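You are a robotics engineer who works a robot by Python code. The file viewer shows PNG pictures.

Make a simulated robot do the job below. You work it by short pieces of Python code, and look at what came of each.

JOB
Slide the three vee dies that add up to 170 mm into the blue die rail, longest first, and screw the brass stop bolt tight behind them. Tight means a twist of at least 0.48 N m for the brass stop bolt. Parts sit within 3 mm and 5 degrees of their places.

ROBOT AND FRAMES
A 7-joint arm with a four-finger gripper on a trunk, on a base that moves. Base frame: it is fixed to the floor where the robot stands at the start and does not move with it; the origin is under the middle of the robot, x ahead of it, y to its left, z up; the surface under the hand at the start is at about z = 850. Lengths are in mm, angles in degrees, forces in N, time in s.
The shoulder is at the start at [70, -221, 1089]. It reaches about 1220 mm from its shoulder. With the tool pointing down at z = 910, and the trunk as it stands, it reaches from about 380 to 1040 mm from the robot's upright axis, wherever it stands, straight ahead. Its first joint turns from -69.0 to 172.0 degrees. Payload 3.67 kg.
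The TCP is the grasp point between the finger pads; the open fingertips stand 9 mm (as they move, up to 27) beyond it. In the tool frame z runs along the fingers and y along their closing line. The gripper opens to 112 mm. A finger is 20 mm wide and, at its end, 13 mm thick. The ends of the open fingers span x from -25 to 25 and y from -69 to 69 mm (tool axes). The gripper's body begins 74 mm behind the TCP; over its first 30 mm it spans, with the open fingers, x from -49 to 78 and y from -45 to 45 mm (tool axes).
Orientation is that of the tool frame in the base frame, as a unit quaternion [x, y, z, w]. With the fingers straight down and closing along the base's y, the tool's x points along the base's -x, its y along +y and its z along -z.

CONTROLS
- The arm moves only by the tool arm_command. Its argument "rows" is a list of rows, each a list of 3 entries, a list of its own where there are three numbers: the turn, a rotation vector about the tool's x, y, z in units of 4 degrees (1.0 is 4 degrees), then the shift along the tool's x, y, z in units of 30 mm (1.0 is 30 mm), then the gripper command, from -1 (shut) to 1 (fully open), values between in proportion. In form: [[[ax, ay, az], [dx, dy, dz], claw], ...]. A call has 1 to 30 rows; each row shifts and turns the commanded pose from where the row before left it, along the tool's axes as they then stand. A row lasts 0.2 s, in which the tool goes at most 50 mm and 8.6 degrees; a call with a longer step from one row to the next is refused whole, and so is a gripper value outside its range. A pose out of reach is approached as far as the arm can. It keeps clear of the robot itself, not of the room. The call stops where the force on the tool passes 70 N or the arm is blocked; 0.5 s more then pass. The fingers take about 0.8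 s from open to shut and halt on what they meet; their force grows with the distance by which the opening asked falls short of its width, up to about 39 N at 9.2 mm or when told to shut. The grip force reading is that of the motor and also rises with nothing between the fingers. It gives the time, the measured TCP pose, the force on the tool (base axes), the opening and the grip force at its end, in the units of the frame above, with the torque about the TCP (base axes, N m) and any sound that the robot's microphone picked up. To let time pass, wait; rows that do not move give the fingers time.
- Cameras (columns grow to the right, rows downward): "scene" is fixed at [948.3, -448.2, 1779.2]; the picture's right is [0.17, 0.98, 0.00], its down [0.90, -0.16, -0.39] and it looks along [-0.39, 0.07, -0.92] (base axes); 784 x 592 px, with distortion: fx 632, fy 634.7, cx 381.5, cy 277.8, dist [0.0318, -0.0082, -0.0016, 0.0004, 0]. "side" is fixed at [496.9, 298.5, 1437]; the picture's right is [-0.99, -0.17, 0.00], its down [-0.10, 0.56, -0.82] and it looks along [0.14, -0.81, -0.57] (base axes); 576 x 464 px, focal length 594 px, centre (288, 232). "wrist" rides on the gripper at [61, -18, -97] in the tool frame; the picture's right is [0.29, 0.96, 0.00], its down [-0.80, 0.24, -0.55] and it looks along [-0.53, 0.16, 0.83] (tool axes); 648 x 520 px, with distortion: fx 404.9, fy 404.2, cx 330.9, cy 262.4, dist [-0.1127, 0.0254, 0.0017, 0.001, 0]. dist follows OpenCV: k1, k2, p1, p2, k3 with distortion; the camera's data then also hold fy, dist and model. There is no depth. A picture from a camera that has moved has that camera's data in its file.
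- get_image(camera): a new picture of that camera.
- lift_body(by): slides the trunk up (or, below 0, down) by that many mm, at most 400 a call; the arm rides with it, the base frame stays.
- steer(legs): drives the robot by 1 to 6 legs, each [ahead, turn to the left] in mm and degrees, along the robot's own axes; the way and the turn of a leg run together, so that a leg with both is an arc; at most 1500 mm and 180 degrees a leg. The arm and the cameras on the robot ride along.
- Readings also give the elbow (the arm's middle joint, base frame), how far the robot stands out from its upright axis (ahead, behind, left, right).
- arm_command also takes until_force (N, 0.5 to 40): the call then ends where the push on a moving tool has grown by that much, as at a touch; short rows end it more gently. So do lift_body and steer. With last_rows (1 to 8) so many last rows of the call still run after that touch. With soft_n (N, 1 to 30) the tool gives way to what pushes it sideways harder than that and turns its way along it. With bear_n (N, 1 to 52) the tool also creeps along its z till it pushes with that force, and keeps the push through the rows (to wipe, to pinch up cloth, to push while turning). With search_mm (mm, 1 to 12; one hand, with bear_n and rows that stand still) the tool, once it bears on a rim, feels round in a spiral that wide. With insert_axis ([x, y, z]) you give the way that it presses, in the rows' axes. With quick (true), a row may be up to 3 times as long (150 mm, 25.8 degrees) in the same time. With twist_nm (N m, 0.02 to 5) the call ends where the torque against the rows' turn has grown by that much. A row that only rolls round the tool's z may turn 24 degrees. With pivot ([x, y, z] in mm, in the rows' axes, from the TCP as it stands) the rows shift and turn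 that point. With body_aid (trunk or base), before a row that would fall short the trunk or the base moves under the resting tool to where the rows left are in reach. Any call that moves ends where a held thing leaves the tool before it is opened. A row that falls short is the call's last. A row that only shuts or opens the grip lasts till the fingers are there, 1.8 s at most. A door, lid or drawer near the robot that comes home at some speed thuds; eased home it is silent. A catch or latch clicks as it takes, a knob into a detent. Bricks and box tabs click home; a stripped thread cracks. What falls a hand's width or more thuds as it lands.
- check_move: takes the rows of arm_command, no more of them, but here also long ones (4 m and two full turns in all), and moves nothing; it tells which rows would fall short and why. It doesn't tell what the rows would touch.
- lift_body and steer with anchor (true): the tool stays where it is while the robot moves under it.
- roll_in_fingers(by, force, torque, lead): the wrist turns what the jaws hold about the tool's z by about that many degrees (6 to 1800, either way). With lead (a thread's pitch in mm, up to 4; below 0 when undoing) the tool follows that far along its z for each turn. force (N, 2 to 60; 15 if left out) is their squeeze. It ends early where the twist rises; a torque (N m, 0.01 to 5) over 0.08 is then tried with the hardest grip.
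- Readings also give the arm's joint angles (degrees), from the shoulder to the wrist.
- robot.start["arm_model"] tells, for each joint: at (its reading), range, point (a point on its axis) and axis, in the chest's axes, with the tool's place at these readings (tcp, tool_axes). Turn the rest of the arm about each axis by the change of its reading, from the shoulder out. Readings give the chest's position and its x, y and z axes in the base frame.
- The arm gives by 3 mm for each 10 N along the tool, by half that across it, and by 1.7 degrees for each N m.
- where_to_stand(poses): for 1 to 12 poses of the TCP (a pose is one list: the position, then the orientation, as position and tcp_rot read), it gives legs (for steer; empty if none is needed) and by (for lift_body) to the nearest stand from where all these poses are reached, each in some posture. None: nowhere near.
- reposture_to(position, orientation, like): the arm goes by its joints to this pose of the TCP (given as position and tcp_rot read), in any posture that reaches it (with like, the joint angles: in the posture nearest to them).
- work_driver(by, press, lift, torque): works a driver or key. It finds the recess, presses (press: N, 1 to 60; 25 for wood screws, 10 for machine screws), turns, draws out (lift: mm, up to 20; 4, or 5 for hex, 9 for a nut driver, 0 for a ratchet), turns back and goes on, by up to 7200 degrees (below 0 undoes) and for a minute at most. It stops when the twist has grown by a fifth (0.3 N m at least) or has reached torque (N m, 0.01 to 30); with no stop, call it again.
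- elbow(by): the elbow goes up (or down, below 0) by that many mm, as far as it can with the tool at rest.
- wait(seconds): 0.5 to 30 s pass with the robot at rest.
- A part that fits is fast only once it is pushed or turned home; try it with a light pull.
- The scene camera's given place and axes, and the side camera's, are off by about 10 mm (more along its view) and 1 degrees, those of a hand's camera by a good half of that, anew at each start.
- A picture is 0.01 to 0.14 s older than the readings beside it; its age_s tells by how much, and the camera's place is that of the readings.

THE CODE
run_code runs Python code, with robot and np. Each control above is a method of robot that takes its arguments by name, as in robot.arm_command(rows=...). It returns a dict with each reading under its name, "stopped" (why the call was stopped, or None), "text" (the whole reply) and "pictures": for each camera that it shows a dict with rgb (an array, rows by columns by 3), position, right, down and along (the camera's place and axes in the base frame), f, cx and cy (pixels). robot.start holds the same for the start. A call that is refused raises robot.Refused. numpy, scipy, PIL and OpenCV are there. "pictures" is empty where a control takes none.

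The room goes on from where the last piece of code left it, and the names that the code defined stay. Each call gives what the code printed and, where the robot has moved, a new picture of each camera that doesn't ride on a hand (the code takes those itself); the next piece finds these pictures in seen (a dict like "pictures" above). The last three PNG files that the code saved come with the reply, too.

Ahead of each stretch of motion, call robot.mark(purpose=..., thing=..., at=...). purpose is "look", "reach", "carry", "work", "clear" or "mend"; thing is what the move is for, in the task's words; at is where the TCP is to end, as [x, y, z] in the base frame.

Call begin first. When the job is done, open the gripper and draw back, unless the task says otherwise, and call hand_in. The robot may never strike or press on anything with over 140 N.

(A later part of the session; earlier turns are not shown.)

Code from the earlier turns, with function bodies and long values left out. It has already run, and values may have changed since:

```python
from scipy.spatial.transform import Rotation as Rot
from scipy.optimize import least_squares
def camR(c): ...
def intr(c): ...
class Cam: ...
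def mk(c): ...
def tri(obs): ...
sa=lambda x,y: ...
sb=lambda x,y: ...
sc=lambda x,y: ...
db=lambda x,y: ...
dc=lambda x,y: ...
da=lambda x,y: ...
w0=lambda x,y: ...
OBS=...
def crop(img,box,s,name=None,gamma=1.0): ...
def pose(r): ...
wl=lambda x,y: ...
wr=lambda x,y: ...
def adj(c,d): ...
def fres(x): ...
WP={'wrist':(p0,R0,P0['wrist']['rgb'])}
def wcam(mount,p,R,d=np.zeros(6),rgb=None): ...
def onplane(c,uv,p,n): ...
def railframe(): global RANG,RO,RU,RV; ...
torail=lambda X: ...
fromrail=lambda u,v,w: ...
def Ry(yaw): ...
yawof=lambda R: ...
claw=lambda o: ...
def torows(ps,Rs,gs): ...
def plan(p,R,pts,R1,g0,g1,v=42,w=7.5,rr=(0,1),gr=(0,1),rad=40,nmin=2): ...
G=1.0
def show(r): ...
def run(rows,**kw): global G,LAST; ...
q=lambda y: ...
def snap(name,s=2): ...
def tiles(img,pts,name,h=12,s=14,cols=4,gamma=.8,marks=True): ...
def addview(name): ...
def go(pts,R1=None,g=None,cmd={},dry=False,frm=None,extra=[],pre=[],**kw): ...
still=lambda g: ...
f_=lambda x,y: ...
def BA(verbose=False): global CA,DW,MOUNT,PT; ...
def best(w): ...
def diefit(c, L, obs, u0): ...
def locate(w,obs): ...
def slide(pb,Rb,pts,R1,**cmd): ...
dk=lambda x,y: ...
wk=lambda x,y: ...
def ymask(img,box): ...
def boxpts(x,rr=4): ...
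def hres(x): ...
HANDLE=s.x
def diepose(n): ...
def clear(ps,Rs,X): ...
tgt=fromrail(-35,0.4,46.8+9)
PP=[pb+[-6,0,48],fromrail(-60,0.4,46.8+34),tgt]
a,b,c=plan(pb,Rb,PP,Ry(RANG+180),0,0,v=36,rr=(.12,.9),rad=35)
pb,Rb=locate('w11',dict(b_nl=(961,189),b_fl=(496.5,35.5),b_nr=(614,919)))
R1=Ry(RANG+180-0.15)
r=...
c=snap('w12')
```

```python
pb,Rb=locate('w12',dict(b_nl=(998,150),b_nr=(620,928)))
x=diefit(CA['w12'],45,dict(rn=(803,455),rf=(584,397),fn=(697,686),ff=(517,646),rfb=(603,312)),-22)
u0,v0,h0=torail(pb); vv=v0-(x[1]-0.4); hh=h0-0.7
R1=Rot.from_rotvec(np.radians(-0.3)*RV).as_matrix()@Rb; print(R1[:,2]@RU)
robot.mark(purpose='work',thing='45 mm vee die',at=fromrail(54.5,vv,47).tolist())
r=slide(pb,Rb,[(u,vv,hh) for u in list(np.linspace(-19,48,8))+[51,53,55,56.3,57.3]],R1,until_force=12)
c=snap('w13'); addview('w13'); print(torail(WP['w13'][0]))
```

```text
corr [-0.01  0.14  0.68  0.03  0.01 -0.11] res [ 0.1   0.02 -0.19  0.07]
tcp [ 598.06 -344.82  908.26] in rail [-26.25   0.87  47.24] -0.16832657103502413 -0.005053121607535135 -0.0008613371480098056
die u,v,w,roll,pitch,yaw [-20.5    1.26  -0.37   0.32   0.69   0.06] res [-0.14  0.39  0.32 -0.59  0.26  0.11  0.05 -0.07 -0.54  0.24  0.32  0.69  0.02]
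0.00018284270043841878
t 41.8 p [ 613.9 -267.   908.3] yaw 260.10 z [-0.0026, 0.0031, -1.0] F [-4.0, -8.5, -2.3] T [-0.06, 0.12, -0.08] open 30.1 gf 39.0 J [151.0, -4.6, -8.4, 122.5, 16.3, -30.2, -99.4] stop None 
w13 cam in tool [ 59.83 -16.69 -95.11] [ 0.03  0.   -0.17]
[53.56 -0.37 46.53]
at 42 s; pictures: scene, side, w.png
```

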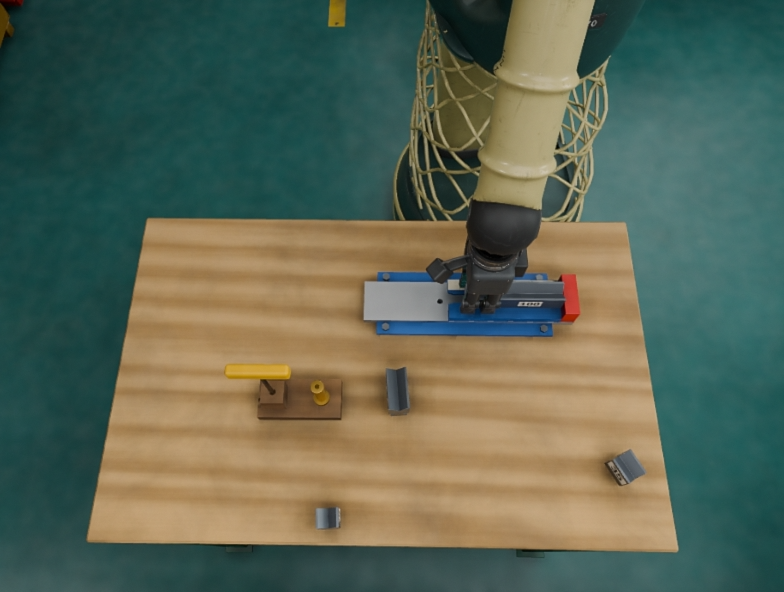

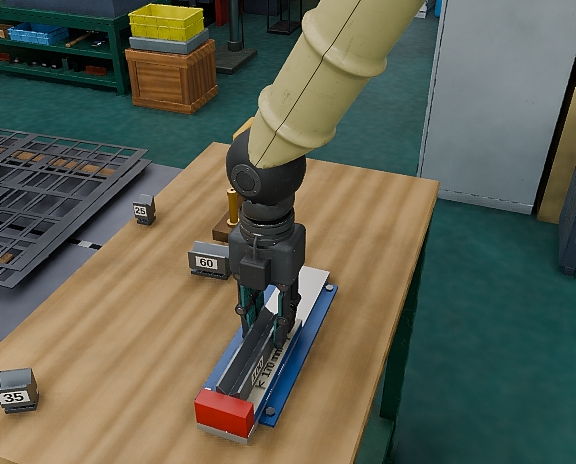

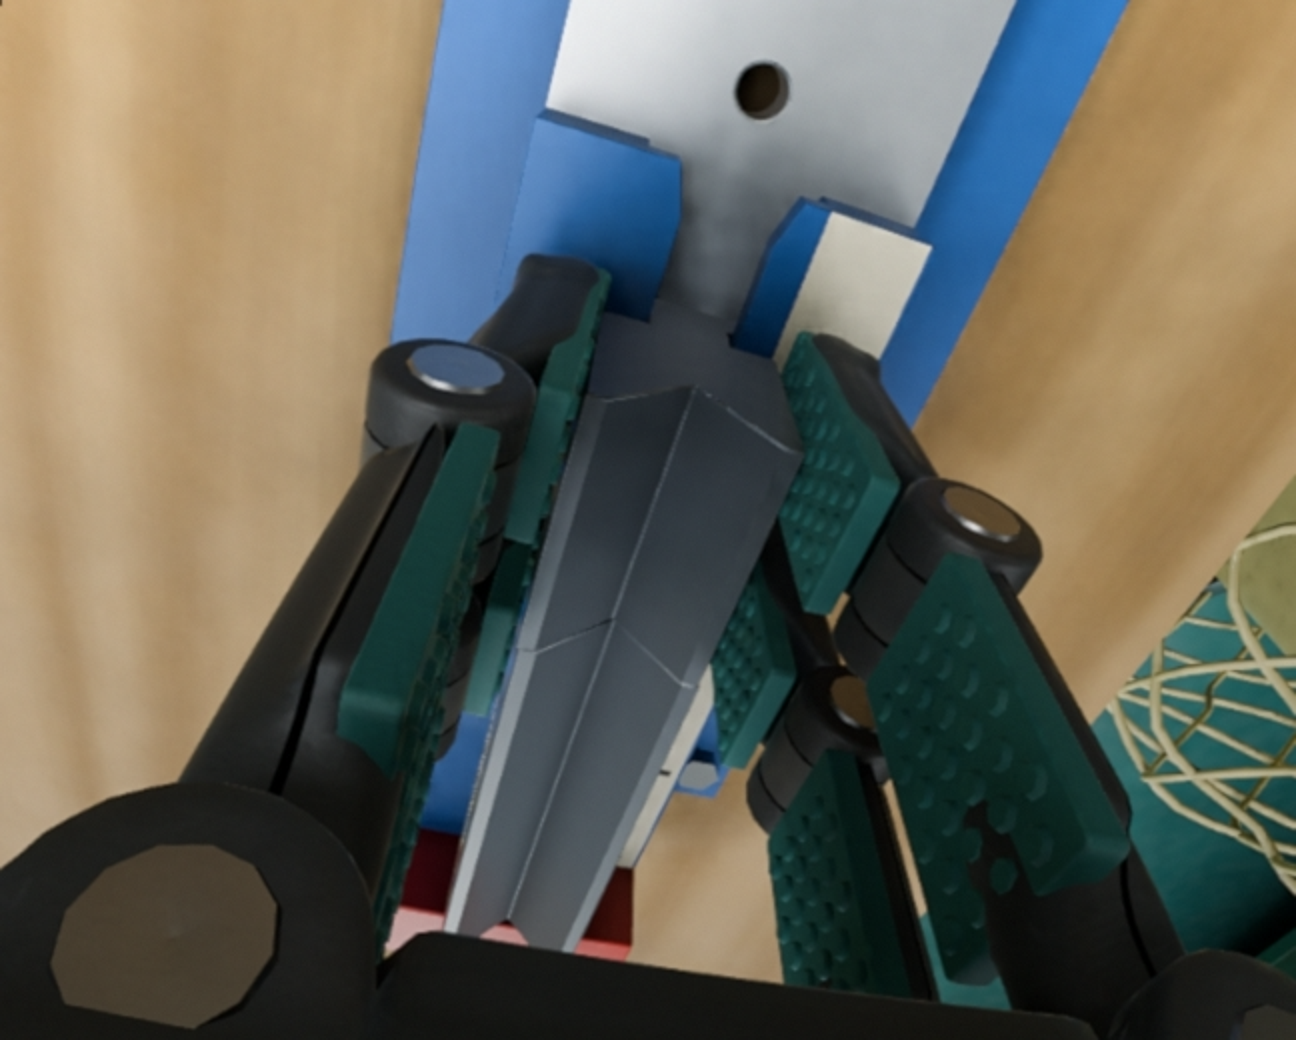

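```python
OBS['hole']['w13']=w0(762,90.5); OBS['b_nr']['w13']=w0(698,777)
OBS['b_nl']['w11']=w0(961,189); OBS['b_fl']['w11']=w0(496.5,35.5); OBS['b_nr']['w11']=w0(614,919)
OBS['b_nl']['w12']=w0(998,150); OBS['b_nr']['w12']=w0(620,928)
for k,uv in dict(pl_n=(982,51),b_nl=(941,269),b_fl=(473,119)).items(): OBS[k]['w7']=w0(*uv)
OBS['r_nr']['w8']=w0(708,811); OBS['r_nl']['w13']=w0(632,946)
BA(['hole','r_nl']); railframe()
pb,Rb=best('w13'); print(torail(pb))
c=CA['w13']
for uv,w in [((735,90),0),((790,91),0),((762,61),0),((762,120),0),((546,108),0),((915,229),0),((681,160),13),((802,197),13),((680,215),13),((770,240),13)]: print(uv,torail(c.onz(w0(*uv),RO[2]+w)))
c25,y25,y2=diepose('d25'); y25=(y25+y2)/2; g25=c25+15.5*Ry(y25)[:,0]+[0,0,1]
OB=np.vstack([boxpts(HANDLE)]+[PT['bolt_top']+[9*np.cos(t),9*np.sin(t),0] for t in np.linspace(0,6.28,12)]+[PT['key_hole']+[0,0,z] for z in range(0,100,10)])
PP=[pb+[0,0,62],[820,-420,pb[2]+62],g25+[0,0,50]]
a,b,c=plan(pb,Rb,PP,Ry(y25),0,0,rr=(.1,.95),rad=[35,90]); print(len(a),clear(a,b,OB)); print(robot.check_move(rows=torows(a,b,c))['text'])
assert clear(a,b,OB).min()>25
robot.mark(purpose='clear',thing='45 mm vee die',at=(pb+[0,0,60]).tolist())
r=run([[[0,0,0],[1.3/30,0,0],G],still(claw(56))])
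robot.mark(purpose='reach',thing='25 mm vee die',at=g25.tolist())
r=go(PP,Ry(y25),frm=(pb+RU,Rb),rr=(.1,.95),rad=[35,90])
c=snap('w14'); addview('w14'); print(WP['w14'][0])
for k in ['d25_nl','d25_nr','d25_fl','d25_fr']: print(k,c.proj(PT[k])*2)
```

```text
cost 40.41079492506202 mount [-1.19 -1.    1.96 -0.08  0.3  -0.23 25.07  5.03 56.48  8.81] scene [-8.35 -3.93 -1.01  0.12 -0.92 -0.48] side [ 6.87 -2.72  3.69 -0.26 -0.17 -0.47]
{'wrist': array([ 0.2 , -0.04, -0.11, -0.04, -0.02,  0.  ]), 'w1': array([-0.27,  0.32, -0.04,  0.04,  0.01,  0.14]), 'w2': array([ 0.06, -0.22,  0.28, -0.02, -0.02, -0.02]), 'w3': array([ 0.25,  0.04, -0.48, -0.02,  0.02, -0.08]), 'w4': array([ 0.31, -0.25,  0.27, -0.  ,  0.01,  0.04]), 'w6': array([-0.14,  0.45, -0.23, -0.05,  0.  ,  0.08]), 'w7': array([ 0.06, -0.51,  0.06, -0.01, -0.01,  0.03]), 'w8': array([-0.09, -0.2 , -0.25, -0.01, -0.  ,  0.01]), 'w9': array([-0.3 , -0.05,  0.19,  0.05, -0.01, -0.03]), 'w10': array([ 0., -0.,  0.,  0., -0.,  0.]), 'w11': array([ 0.22, -0.42,  0.34,  0.04, -0.  , -0.08]), 'w12': array([-0.02,  0.33,  0.47,  0.03,  0.01, -0.05]), 'w13': array([-0.11,  0.54, -0.37, -0.02,  0.01, -0.04])}
hole [ 603.64 -319.56  860.96] {'scene': [-0.2, 0.1], 'side': [-0.2, -0.4], 'wrist': [-0.3, -0.3], 'w13': [0.0, 0.2]}
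r_nl [ 603.93 -133.71  896.51] {'scene': [-0.4, -0.0], 'side': [0.3, 0.3], 'w13': [-0.2, 0.0]}
[ 603.64 -319.56  860.96] 79.92178573629951
[54.47 -0.05 46.22]
(735, 90) [ 1.19 -4.09  0.  ]
(790, 91) [-1.33  4.19  0.  ]
(762, 61) [-4.07 -1.53  0.  ]
(762, 120) [4.09 1.51 0.  ]
(546, 108) [ 12.43 -31.78   0.  ]
(915, 229) [12.24 32.53  0.  ]
(681, 160) [11.99 -9.82 13.  ]
(802, 197) [11.56  9.22 13.  ]
(680, 215) [19.69 -7.49 13.  ]
(770, 240) [19.14  6.94 13.  ]
22 [174. 175. 177. 181. 187. 183. 163. 144. 126. 110.  96.  84.  73.  63.  54.  46.  41.  40.  42.  48.  52.  53.]
every row is in reach
t 42.7 p [ 614.  -265.6  908.6] yaw 260.18 z [0.0002, 0.0028, -1.0] F [0.3, 0.5, 0.1] T [-0.01, -0.03, 0.02] open 55.5 gf 0.1 J [150.9, -4.6, -8.4, 122.4, 16.3, -30.3, -99.4] stop None 
t 47.1 p [ 873.5 -529.8  944.9] yaw 174.50 z [0.0021, 0.0019, -1.0] F [0.0, -0.3, -0.3] T [0.0, 0.01, -0.01] open 55.5 gf 0.1 J [123.4, 1.4, -37.6, 69.9, 34.1, -63.8, -35.0] stop None 
w14 cam in tool [ 60.99 -17.64 -97.25] [-0.18  0.01 -0.04]
[ 873.45 -529.59  945.28]
d25_nl [590.31 377.76]
d25_nr [732.74 417.72]
d25_fl [560.75 486.63]
d25_fr [692.87 520.36]
at 47 s; pictures: scene, side, w.png
```

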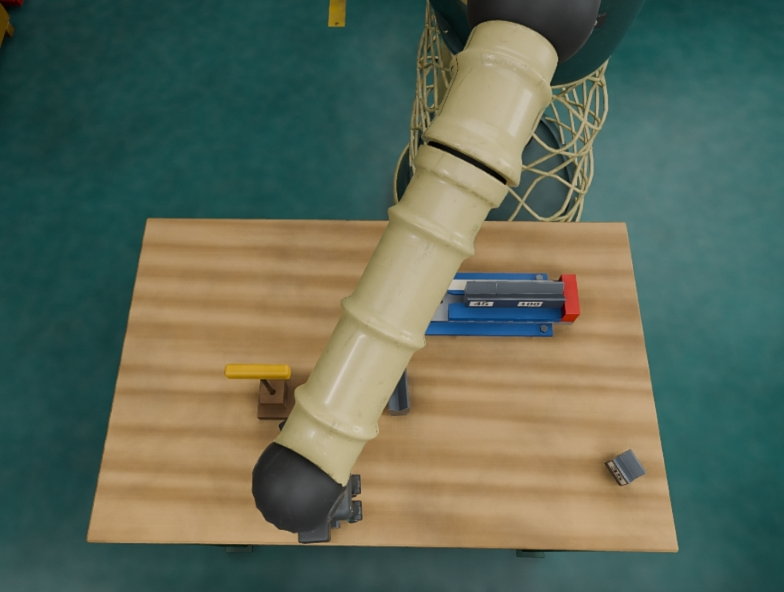

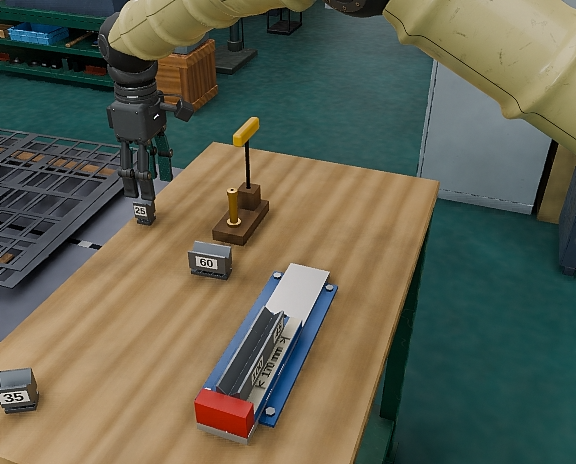

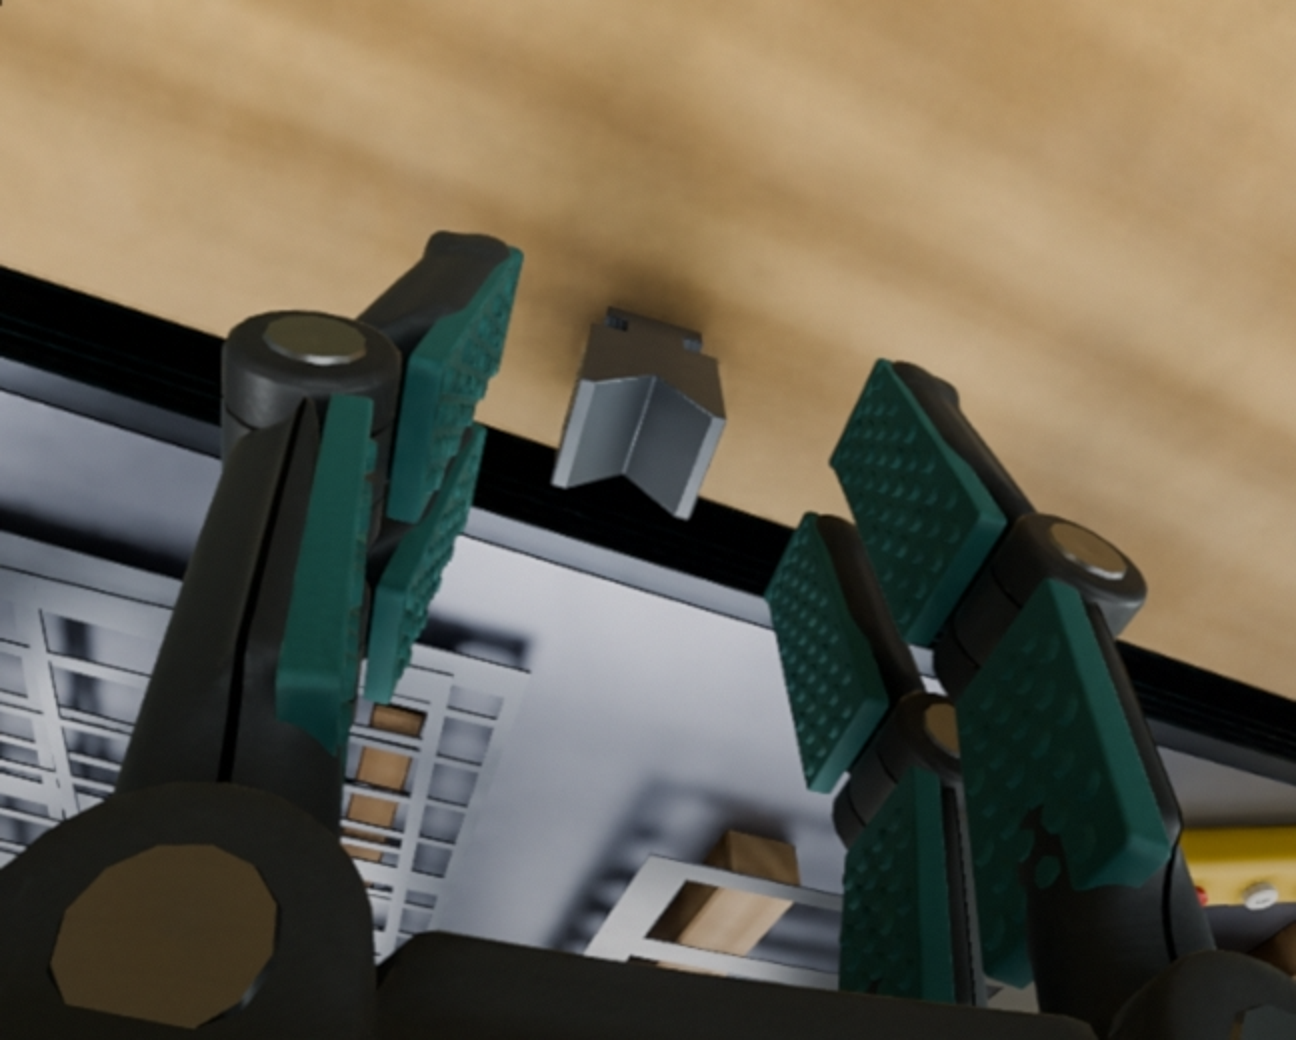

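```python
c=wcam(MOUNT,*WP['w14'][:2])
Q={k:c.onz(w0(*uv),894.4) for k,uv in dict(nl=(579,379),nr=(726,420),fl=(551,484),fr=(689,520)).items()}
d=Q['nl']+Q['nr']-Q['fl']-Q['fr']; e=Q['nr']+Q['fr']-Q['nl']-Q['fl']; c25=np.mean(list(Q.values()),0)
ya,yb=np.degrees(np.arctan2(d[1],d[0]))%360,np.degrees(np.arctan2(e[1],e[0]))+90
print(c25,ya,yb,np.linalg.norm(d)/2,np.linalg.norm(e)/2)
y25=(ya+yb)/2; g25=c25+15.5*Ry(y25)[:,0]+[0,0,1]
assert abs(y25-174.5)<2.5
r=go([g25],Ry(y25),claw(48),frm=WP['w14'][:2],v=15,cmd=dict(until_force=8))
if not r['stopped']:
    r=run([still(claw(27)),still(claw(22))])
c=snap('w15'); addview('w15'); print(g25,WP['w15'][0])
```

```text
[ 889.74 -530.98  894.4 ] 175.04890611623483 174.19367701238014 24.696463475006222 30.107209716683666
t 49.6 p [ 873.9 -528.5  897.1] yaw 174.50 z [0.0041, 0.0018, -1.0] F [0.9, 0.2, -0.3] T [0.01, 0.01, 0.01] open 49.6 gf 0.1 J [120.1, 1.7, -37.0, 70.2, 36.0, -60.7, -36.0] stop None 
t 50.4 p [ 875.1 -528.3  895.5] yaw 174.50 z [0.0018, -0.0041, -1.0] F [0.4, -0.7, -0.3] T [-0.01, -0.02, -0.01] open 30.1 gf 30.6 J [120.0, 1.4, -37.2, 70.1, 35.8, -60.6, -35.7] stop None 
w15 cam in tool [ 59.4  -17.77 -96.56] [ 0.04  0.01 -0.14]
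[ 874.3  -529.53  895.4 ] [ 875.75 -528.25  895.47]
at 50 s; pictures: scene, side, w.png
```

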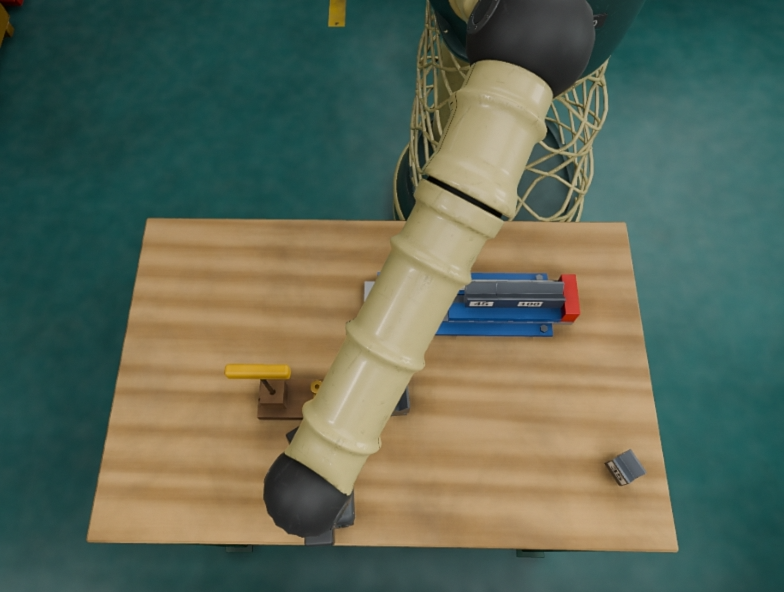

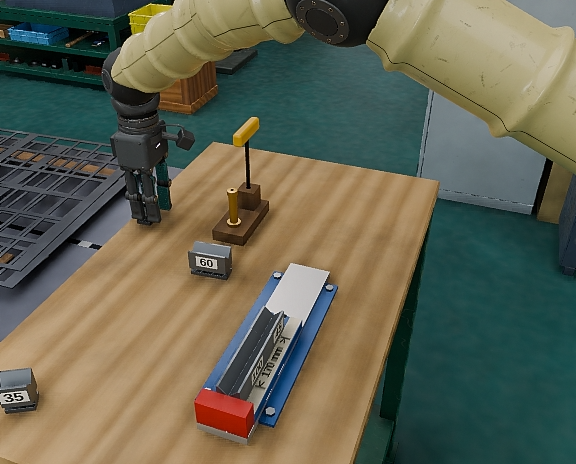

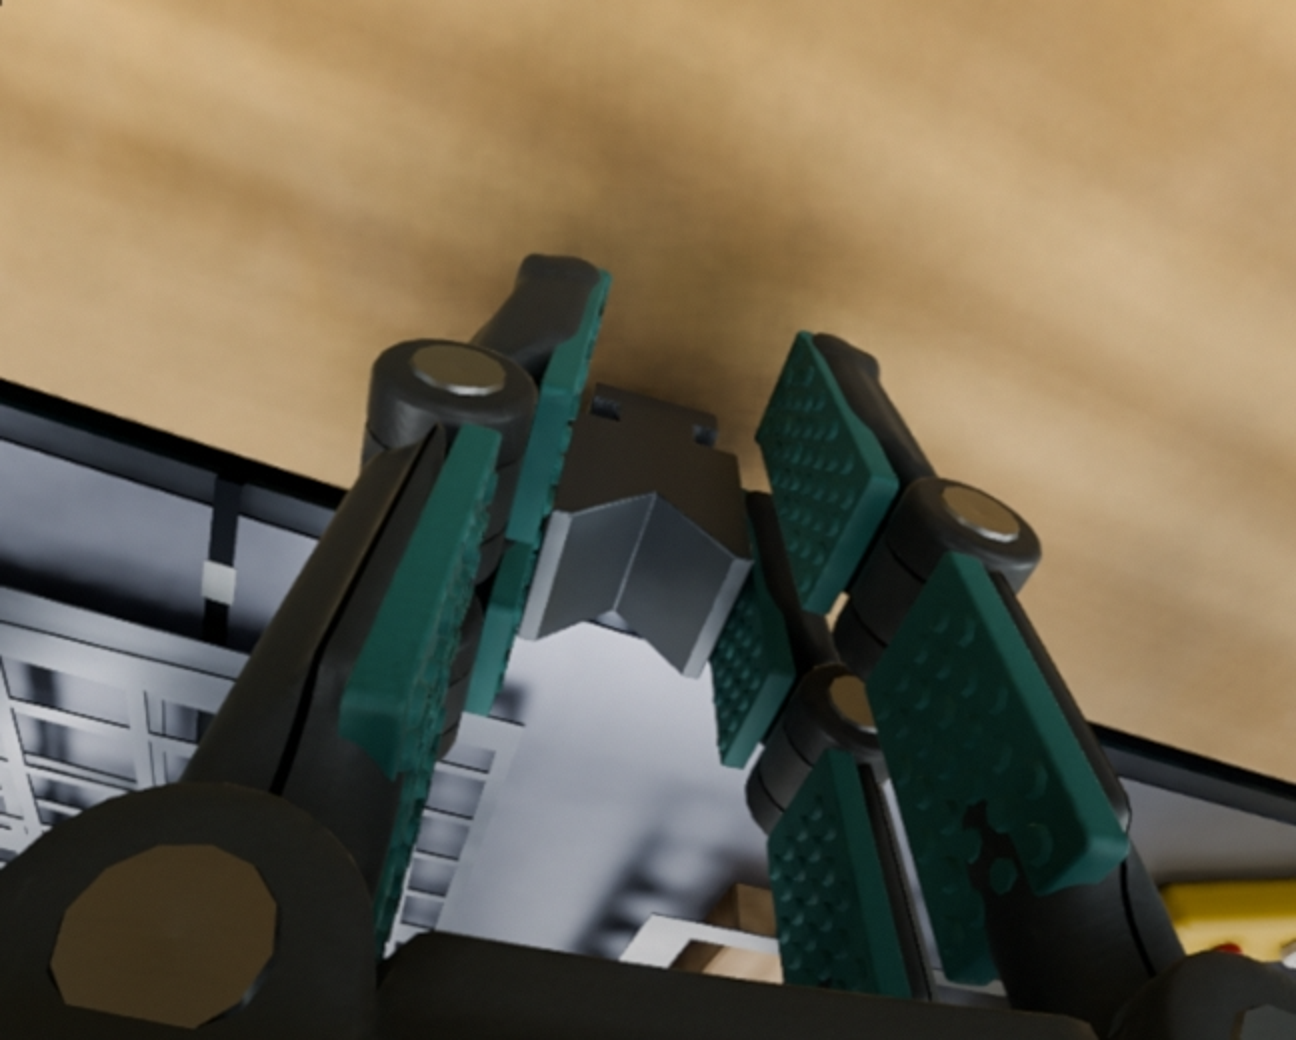

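```python
pb,Rb=WP['w15'][:2]
tgt=fromrail(-32,0,46.8+9)
PP=[pb+[0,0,76],[790,-405,pb[2]+78],[tgt[0],tgt[1],pb[2]+72],tgt]
kw=dict(v=40,rr=(.1,.88),rad=[40,80,50])
a,b,c=plan(pb,Rb,PP,Ry(RANG+180),0,0,**kw); print(len(a),clear(a,b,OB))
assert clear(a,b,OB).min()>25
robot.mark(purpose='carry',thing='25 mm vee die',at=fromrail(-26,0,47).tolist())
r=go(PP,Ry(RANG+180),frm=(pb,Rb),**kw)
c=snap('w16'); addview('w16'); print(torail(WP['w16'][0]))
for k in ['b_nl','b_fl','b_nr']: print(k,c.proj(PT[k])*2)
```

```text
24 [ 55.  55.  55.  55.  55.  54.  51.  46.  42.  42.  45.  49.  54.  59.  66.  74.  84.  98. 113. 124. 129. 129. 126. 125.]
t 55.5 p [ 597.4 -350.8  920.3] yaw 259.86 z [-0.0041, 0.0018, -1.0] F [0.6, 0.0, -1.9] T [-0.03, -0.01, 0.02] open 30.1 gf 29.6 J [152.3, 0.9, -15.5, 122.6, 12.5, -31.1, -104.9] stop None 
w16 cam in tool [ 59.21 -18.42 -95.84] [-0.1  -0.   -0.25]
[-31.07   0.48  58.99]
b_nl [960.43 172.13]
b_fl [507.72  19.38]
b_nr [616.03 899.86]
at 56 s; pictures: scene, side, w.png
```

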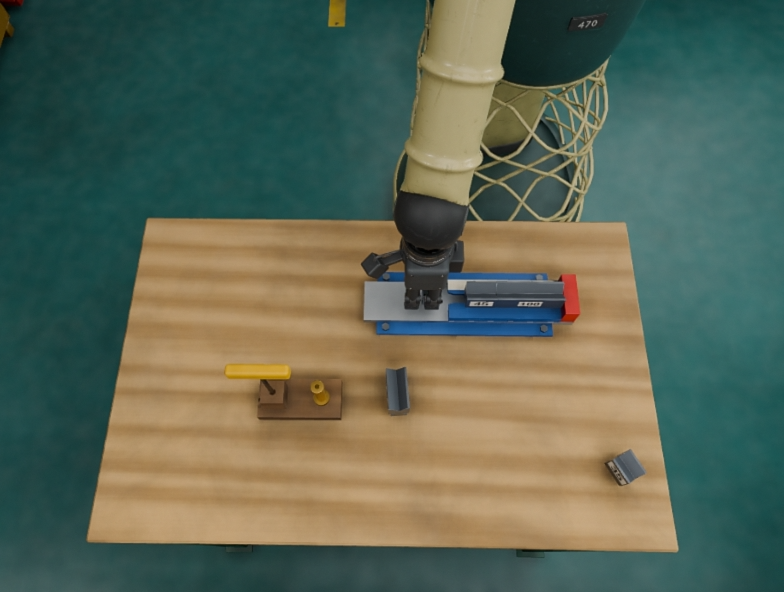

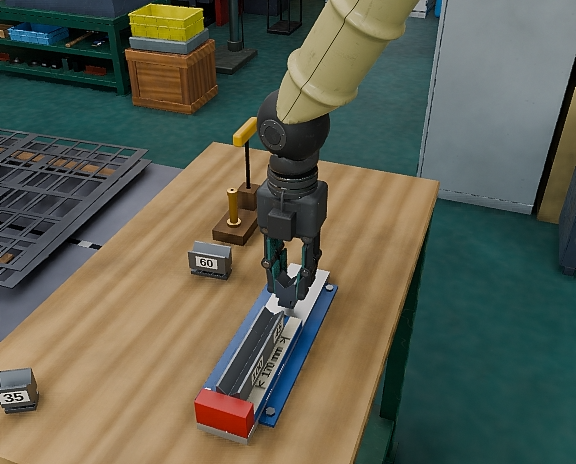

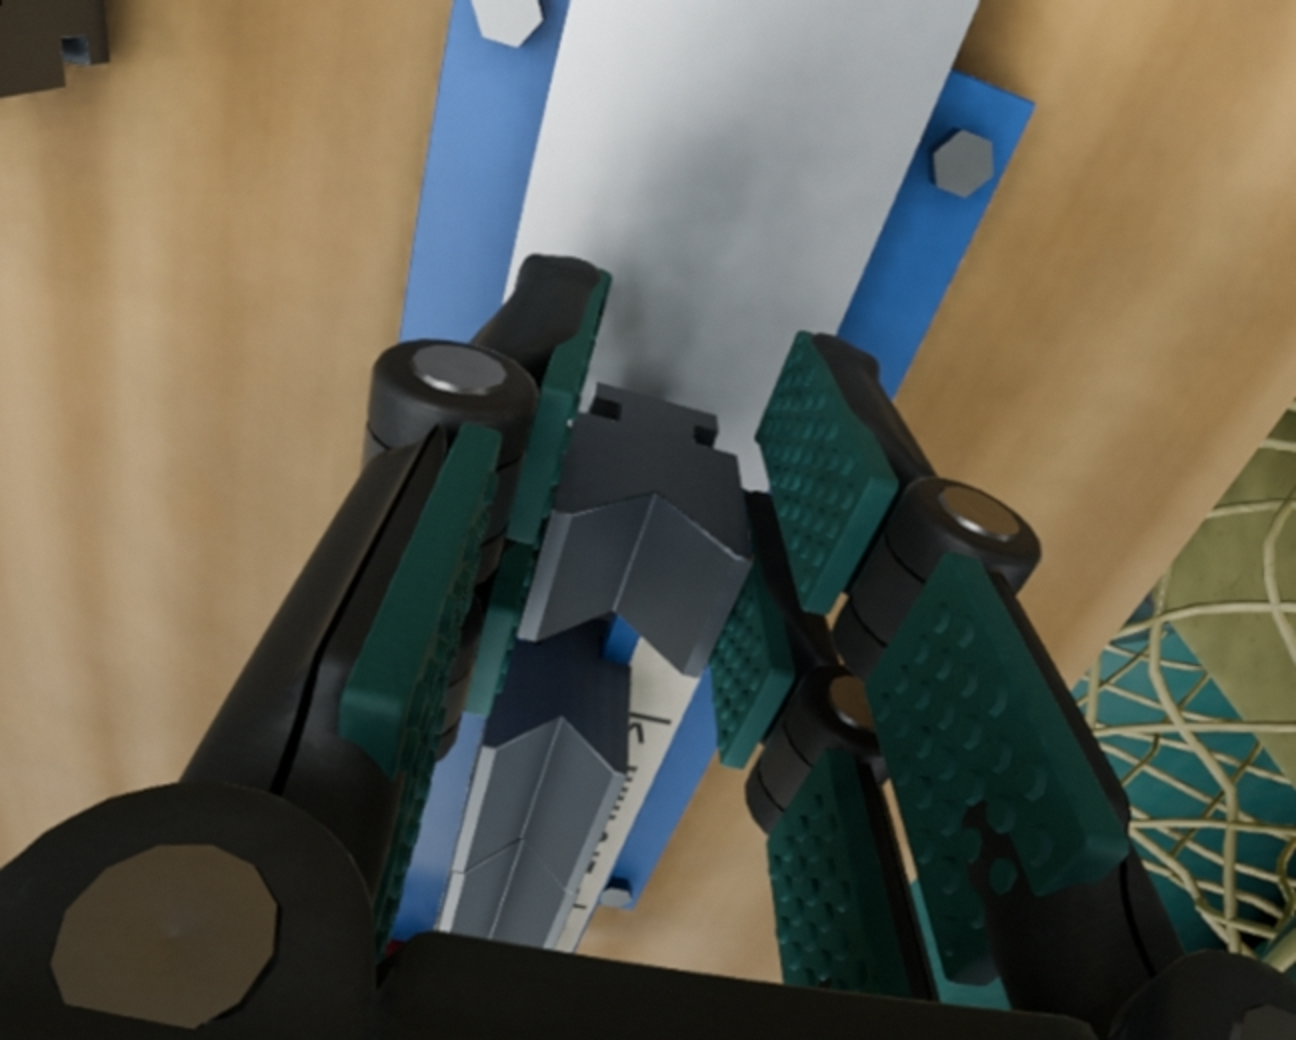

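```python
pb,Rb=locate('w16',dict(b_nl=(963.5,163),b_fl=(506.5,11),b_nr=(616,897)))
x=diefit(CA['w16'],25,dict(rn=(753,562),rf=(552,511),fn=(698,678),ff=(517,637),rfb=(575,411)),-18)
print([torail(CA['w16'].onz(w0(*uv),RO[2]+45.5)) for uv in [(482,743),(627,775)]])
```

```text
corr [-0.48  0.58  0.06  0.07  0.02 -0.14] res [-0.32  0.58  0.19 -0.53  0.22  0.1 ]
tcp [ 597.26 -349.48  920.01] in rail [-30.58   1.05  59.06] -0.09415771017506813 0.003344507200949447 0.004011950254434248
die u,v,w,roll,pitch,yaw [-15.59   1.44  10.85   0.45   0.25  -0.31] res [-0.26 -0.1   0.35 -0.16 -0.08  0.34  0.32  0.15 -0.38 -0.21  0.45  0.25 -0.1 ]
[array([ 37.  , -15.05,  45.5 ]), array([37.91, 14.88, 45.5 ])]
at 56 s; pictures: none, as the robot has not moved
```

```python
R1=Rot.from_rotvec(np.radians(-0.3)*RU+np.radians([0,0,.15])).as_matrix()@Rb
pa=fromrail(-23,-0.2,46.7)
r=go([pa],R1,frm=(pb,Rb),v=5,cmd=dict(until_force=7))
if not r['stopped']:
    hh=46.7-(0.6 if r['contact_force'][2]<-1.3 else 0)
    robot.mark(purpose='work',thing='25 mm vee die',at=fromrail(10,0,47).tolist())
    r=slide(pa,R1,[(u,-0.2,hh) for u in [-18,-13,-8,-3,2,6,8.5,10.3,11.7,12.7]],R1,until_force=12)
c=snap('w17'); addview('w17'); print(torail(WP['w17'][0]))
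```

```text
t 56.7 p [ 600.  -343.8  907.1] yaw 259.86 z [-0.0039, 0.0046, -1.0] F [0.2, -0.6, 0.4] T [0.01, -0.02, 0.0] open 30.1 gf 29.9 J [151.2, 1.0, -14.7, 122.7, 12.8, -29.7, -104.4] stop None 
t 58.9 p [ 605.1 -308.9  906.8] yaw 259.86 z [0.0015, 0.0013, -1.0] F [-1.4, -5.9, 0.6] T [-0.01, -0.02, 0.09] open 30.1 gf 30.3 J [151.0, -1.7, -12.1, 122.9, 15.0, -29.7, -102.8] stop None 
w17 cam in tool [ 60.5  -18.29 -97.77] [-0.04  0.12 -0.1 ]
[10.84  0.35 46.44]
at 59 s; pictures: scene, side, w.png
```

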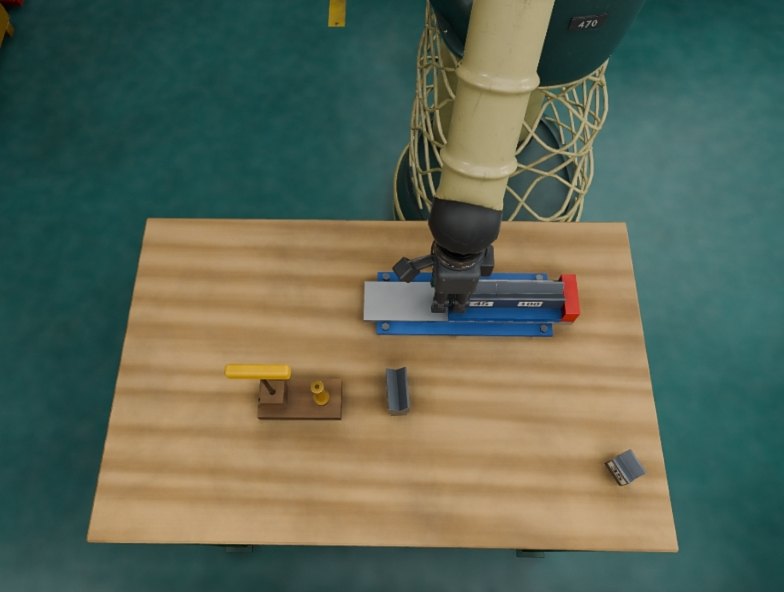

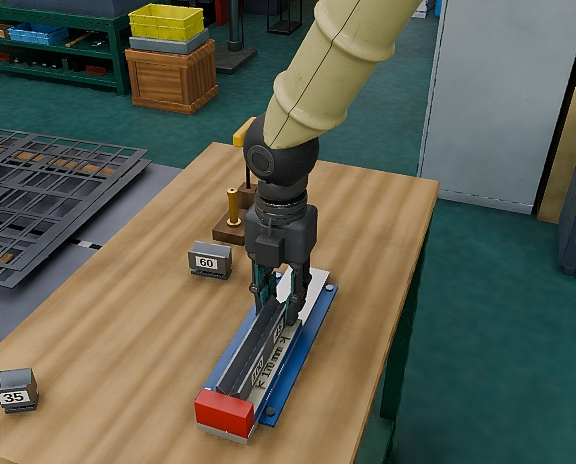

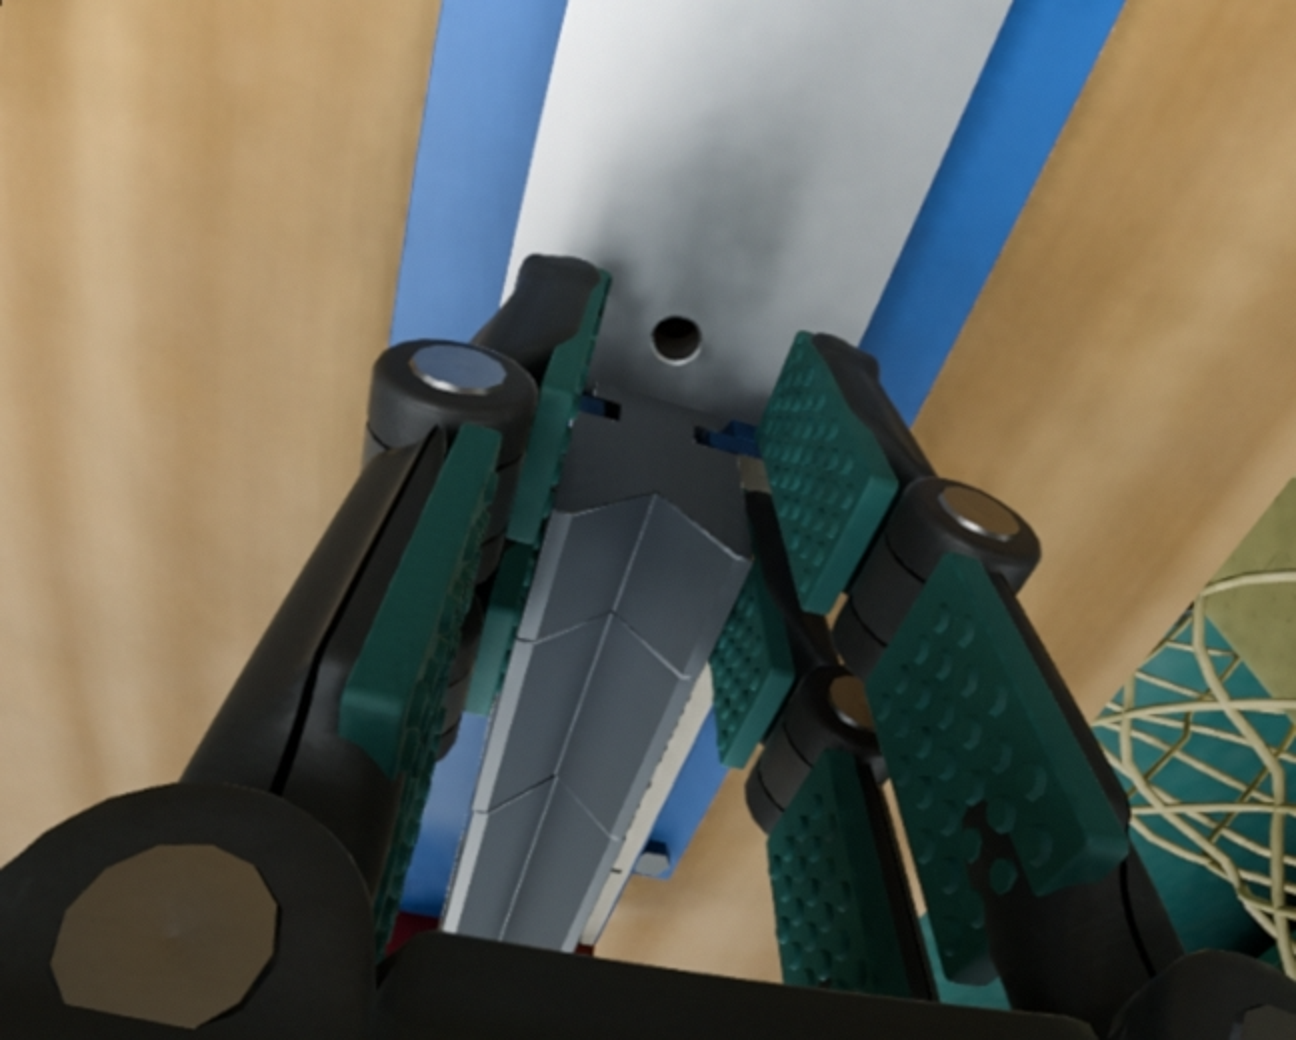

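```python
OBS['hole']['w17']=w0(677,341); OBS['b_nr']['w17']=w0(652,864)
for k,uv in dict(b_nl=(963.5,163),b_fl=(506.5,11),b_nr=(616,897)).items(): OBS[k]['w16']=w0(*uv)
for k,uv in dict(nl=(579,379),nr=(726,420),fl=(551,484),fr=(689,520)).items(): OBS['d25_'+k]['w14']=w0(*uv)
BA(['hole','bolt_top','key_hole']); railframe()
pb,Rb=best('w17'); print(torail(pb))
x=diefit(CA['w17'],25,dict(rn=(753,562),rf=(552,511),fn=(698,678),ff=(517,637),rfb=(575,411)),25)
s=least_squares(hres,HANDLE,diff_step=1e-4); HANDLE=s.x; print(HANDLE)
from PIL import ImageDraw
def rings(c,base,axis,RS,box,s,name=None,rgb=None,gamma=.8):
    im=crop(c.rgb if rgb is None else rgb,box,s,None,gamma); d=ImageDraw.Draw(im)
    axis=np.array(axis,float); e1=np.cross(axis,[0,1,0]); e1/=np.linalg.norm(e1); e2=np.cross(axis,e1)
    for rr,h in RS:
        for t in np.linspace(0,2*np.pi,28,endpoint=False):
            a,b=(c.proj(base+axis*h+rr*(np.cos(t)*e1+np.sin(t)*e2))-box[:2])*s; d.ellipse([a-1,b-1,a+1,b+1],fill='red')
    if name: im.save(name)
    return im
RS=[(9,0),(9,-8),(11.5,-62),(11.5,-68)]
rings(CA['w9'],PT['bolt_top'],[0,0,1],RS,(340,360,420,500),8,'a.png')
rings(CA['side'],PT['bolt_top'],[0,0,1],RS,(215,180,255,235),18,'b.png')
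crop(seen['side']['rgb'],(235,190,335,335),8,'c.png',.6);
```

```text
cost 46.70969006872481 mount [-1.08 -1.1   1.63 -0.1   0.26 -0.23 25.16  5.05 56.67  8.94] scene [-8.76 -4.82 -1.5   0.06 -0.91 -0.46] side [ 6.75 -2.62  3.68 -0.24 -0.16 -0.44]
{'wrist': array([ 0.19, -0.1 , -0.1 , -0.04, -0.02,  0.01]), 'w1': array([-0.24,  0.23, -0.03,  0.04,  0.01,  0.14]), 'w2': array([ 0.13, -0.27,  0.27, -0.02, -0.01, -0.03]), 'w3': array([ 0.26, -0.07, -0.45, -0.03,  0.02, -0.08]), 'w4': array([ 0.34, -0.33,  0.28, -0.  ,  0.01,  0.04]), 'w6': array([-0.09,  0.39, -0.27, -0.07, -0.01,  0.1 ]), 'w7': array([ 0.1 , -0.58,  0.06, -0.02, -0.01,  0.05]), 'w8': array([-0.01, -0.22, -0.28, -0.01, -0.  ,  0.  ]), 'w9': array([-0.18, -0.22,  0.21,  0.04, -0.02, -0.04]), 'w10': array([ 0., -0.,  0., -0., -0.,  0.]), 'w11': array([ 0.28, -0.48,  0.29,  0.02, -0.01, -0.06]), 'w12': array([ 0.03,  0.2 ,  0.39,  0.02,  0.  , -0.05]), 'w13': array([-0.14,  0.68, -0.56, -0.03,  0.01, -0.07]), 'w14': array([-0.17,  0.73, -0.13,  0.01,  0.  ,  0.01]), 'w15': array([-0., -0.,  0.,  0.,  0., -0.]), 'w16': array([-0.42,  0.53,  0.03,  0.04,  0.02, -0.1 ]), 'w17': array([ 0.21, -0.32,  0.3 ,  0.04,  0.  ,  0.04])}
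hole [ 603.59 -319.63  861.19] {'scene': [-0.1, 0.0], 'side': [-0.2, -0.4], 'wrist': [-0.1, -0.3], 'w13': [0.1, 0.2], 'w17': [-0.1, -0.1]}
bolt_top [ 725.54 -519.21  937.21] {'scene': [-0.1, 0.4], 'side': [0.4, 0.1], 'wrist': [-0.0, 0.2], 'w9': [0.1, -0.0]}
key_hole [ 714.66 -584.51  904.85] {'scene': [-0.4, 0.1], 'side': [0.2, 0.2], 'wrist': [0.4, -0.0], 'w9': [-0.1, 0.1]}
d25_nr [ 878.42 -514.37  894.69] {'scene': [-0.1, -0.2], 'side': [-1.3, -0.0], 'w14': [-0.0, -0.1]}
[ 603.59 -319.63  861.19] 79.91392190207468
[10.64  0.05 46.5 ]
die u,v,w,roll,pitch,yaw [25.38  0.25 -1.46  0.26  0.27 -0.13] res [-0.29 -0.1   0.28 -0.2  -0.06  0.37  0.32  0.13 -0.29 -0.18  0.26  0.27 -0.04]
[ 713.93 -583.89 1023.92   79.69   79.45   15.46   21.49]
at 59 s; pictures: a.png, b.png, c.png
```

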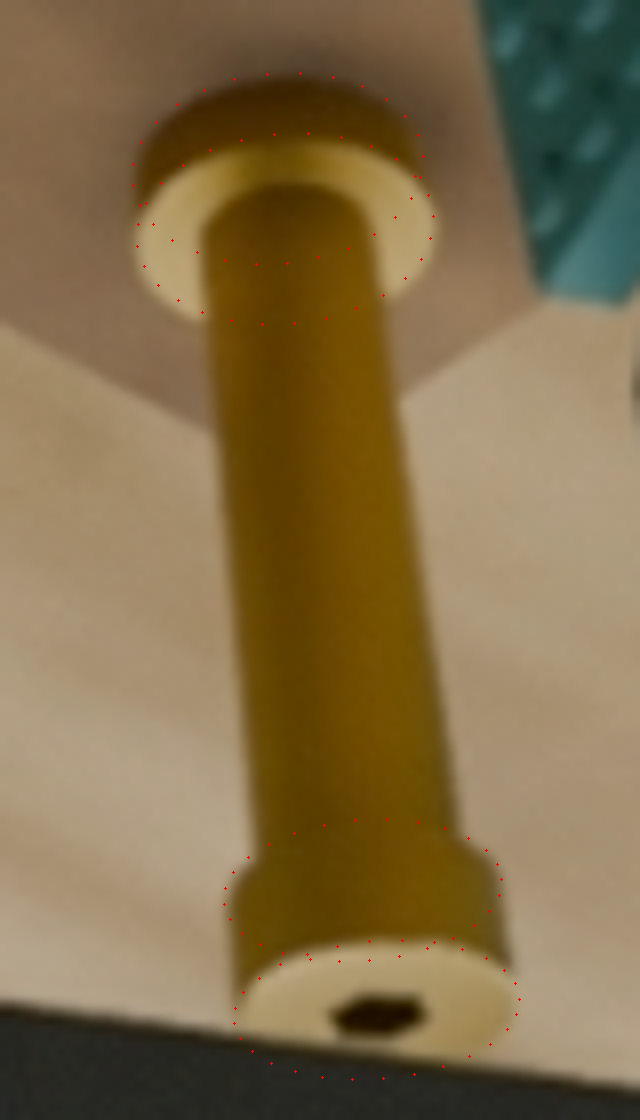

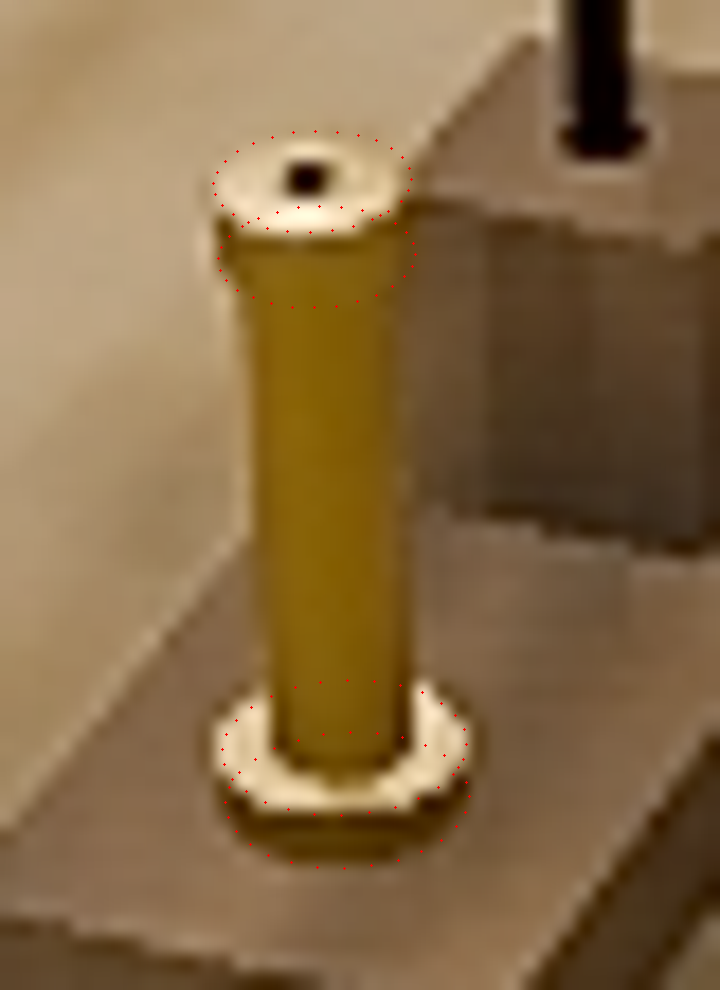

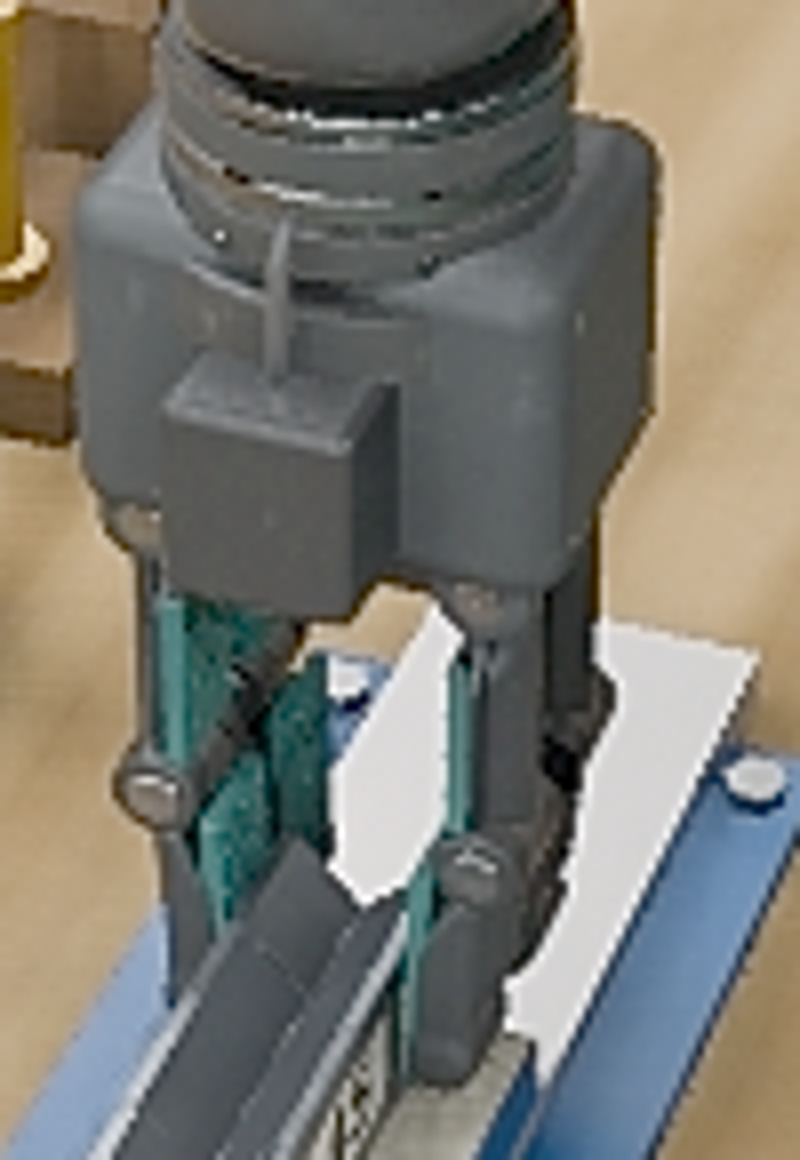

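```python
g_=lambda x,y:(235+x/8,190+y/8)
for nm,uv,xx in [('pivL',(140,522),-27),('pivR',(478,600),-27),('knL',(150,785),-25),('knR',(470,868),-25),('palm',(410,582),-27),('pivRbot',(480,640),-27),('boxbl',(165,585),-49),('boxbr',(352,620),-49),('tipR',(455,1085),-25)]:
    X=onplane(CA['side'],g_(*uv),pb+Rb[:,0]*xx,Rb[:,0]); print(nm,(X-pb)@Rb)
for nm,uv in dict(piv=(165,935),pivedge=(215,783),knL=(458,369),knR=(981,513),palm1=(435,933),palm2=(1060,1015),tipL=(612,274),tipR=(802,331),padtopR=(878,480),padtopL=(561,391)).items():
    print(nm,[onplane(MOUNT,w0(*uv),[xx,0,0],np.array([1.,0,0])) for xx in(25,27,30)])
```

```text
pivL [-27.   -27.65 -79.33]
pivR [-27.    28.68 -79.2 ]
knL [-25.   -28.39 -23.84]
knR [-25.    27.37 -22.89]
palm [-27.    17.54 -79.68]
pivRbot [-27.    29.12 -71.5 ]
boxbl [-49.   -14.03 -86.43]
boxbr [-49.    16.34 -88.04]
tipR [-25.    25.31  25.4 ]
piv [array([ 25.  , -28.75, -77.29]), array([ 27.  , -28.17, -78.21]), array([ 30.  , -27.3 , -79.59])]
pivedge [array([ 25.  , -29.82, -69.73]), array([ 27.  , -29.18, -71.07]), array([ 30.  , -28.21, -73.09])]
knL [array([ 25.  , -28.54, -18.79]), array([ 27.  , -27.97, -22.98]), array([ 30.  , -27.12, -29.26])]
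knR [array([ 25.  ,  30.09, -18.82]), array([ 27.  ,  27.39, -23.01]), array([ 30.  ,  23.33, -29.29])]
palm1 [array([ 25.  , -17.94, -74.95]), array([ 27.  , -17.96, -76.  ]), array([ 30.  , -18.  , -77.58])]
palm2 [array([ 25.  ,  14.62, -74.76]), array([ 27.  ,  12.78, -75.82]), array([ 30.  ,  10.02, -77.41])]
tipL [array([ 25.  , -15.06,  27.04]), array([ 27.  , -15.24,  20.29]), array([ 30.  , -15.52,  10.17])]
tipR [array([25.  , 15.64, 27.08]), array([27.  , 13.74, 20.33]), array([30.  , 10.89, 10.2 ])]
padtopR [array([ 25.  ,  17.45, -17.9 ]), array([ 27.  ,  15.45, -22.14]), array([ 30.  ,  12.45, -28.49])]
padtopL [array([ 25.  , -18.09, -17.54]), array([ 27. , -18.1, -21.8]), array([ 30.  , -18.13, -28.19])]
at 59 s; pictures: none, as the robot has not moved
```

```python
BT=PT['bolt_top'].copy(); gb=BT+[0,0,17]
robot.mark(purpose='clear',thing='25 mm vee die',at=(pb+[0,0,60]).tolist())
r=run([[[0,0,0],[0.9/30,0,0],G],still(claw(44))])
robot.mark(purpose='reach',thing='brass stop bolt',at=gb.tolist())
r=go([pb+[0,0,72],BT+40*RU+[0,0,44],BT+[0,0,36]],Ry(RANG+180),frm=(pb+.5*RU,Rb),rad=[42,40],v=38)
c=snap('w18'); addview('w18'); print(WP['w18'][0],c.proj(BT)*2)
crop(seen['side']['rgb'],(190,80,300,250),6,'a.png',.7);
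```

```text
t 59.6 p [ 604.8 -307.3  908.1] yaw 260.02 z [0.0002, 0.0028, -1.0] F [-0.4, 0.2, 0.0] T [0.0, -0.03, 0.03] open 43.9 gf 0.0 J [151.0, -1.7, -12.0, 122.9, 15.0, -29.7, -102.8] stop None 
t 62.1 p [ 724.9 -520.6  972.3] yaw 260.02 z [0.0018, 0.0041, -1.0] F [0.6, 0.2, 0.3] T [0.03, 0.0, -0.02] open 43.9 gf 0.0 J [144.8, 10.9, -23.4, 95.6, 7.0, -48.4, -109.9] stop None 
w18 cam in tool [ 59.58 -18.07 -95.84] [-0.05  0.05 -0.05]
[ 725.   -520.04  971.94] [655.46 425.15]
at 62 s; pictures: scene, side, w.png, a.png
```

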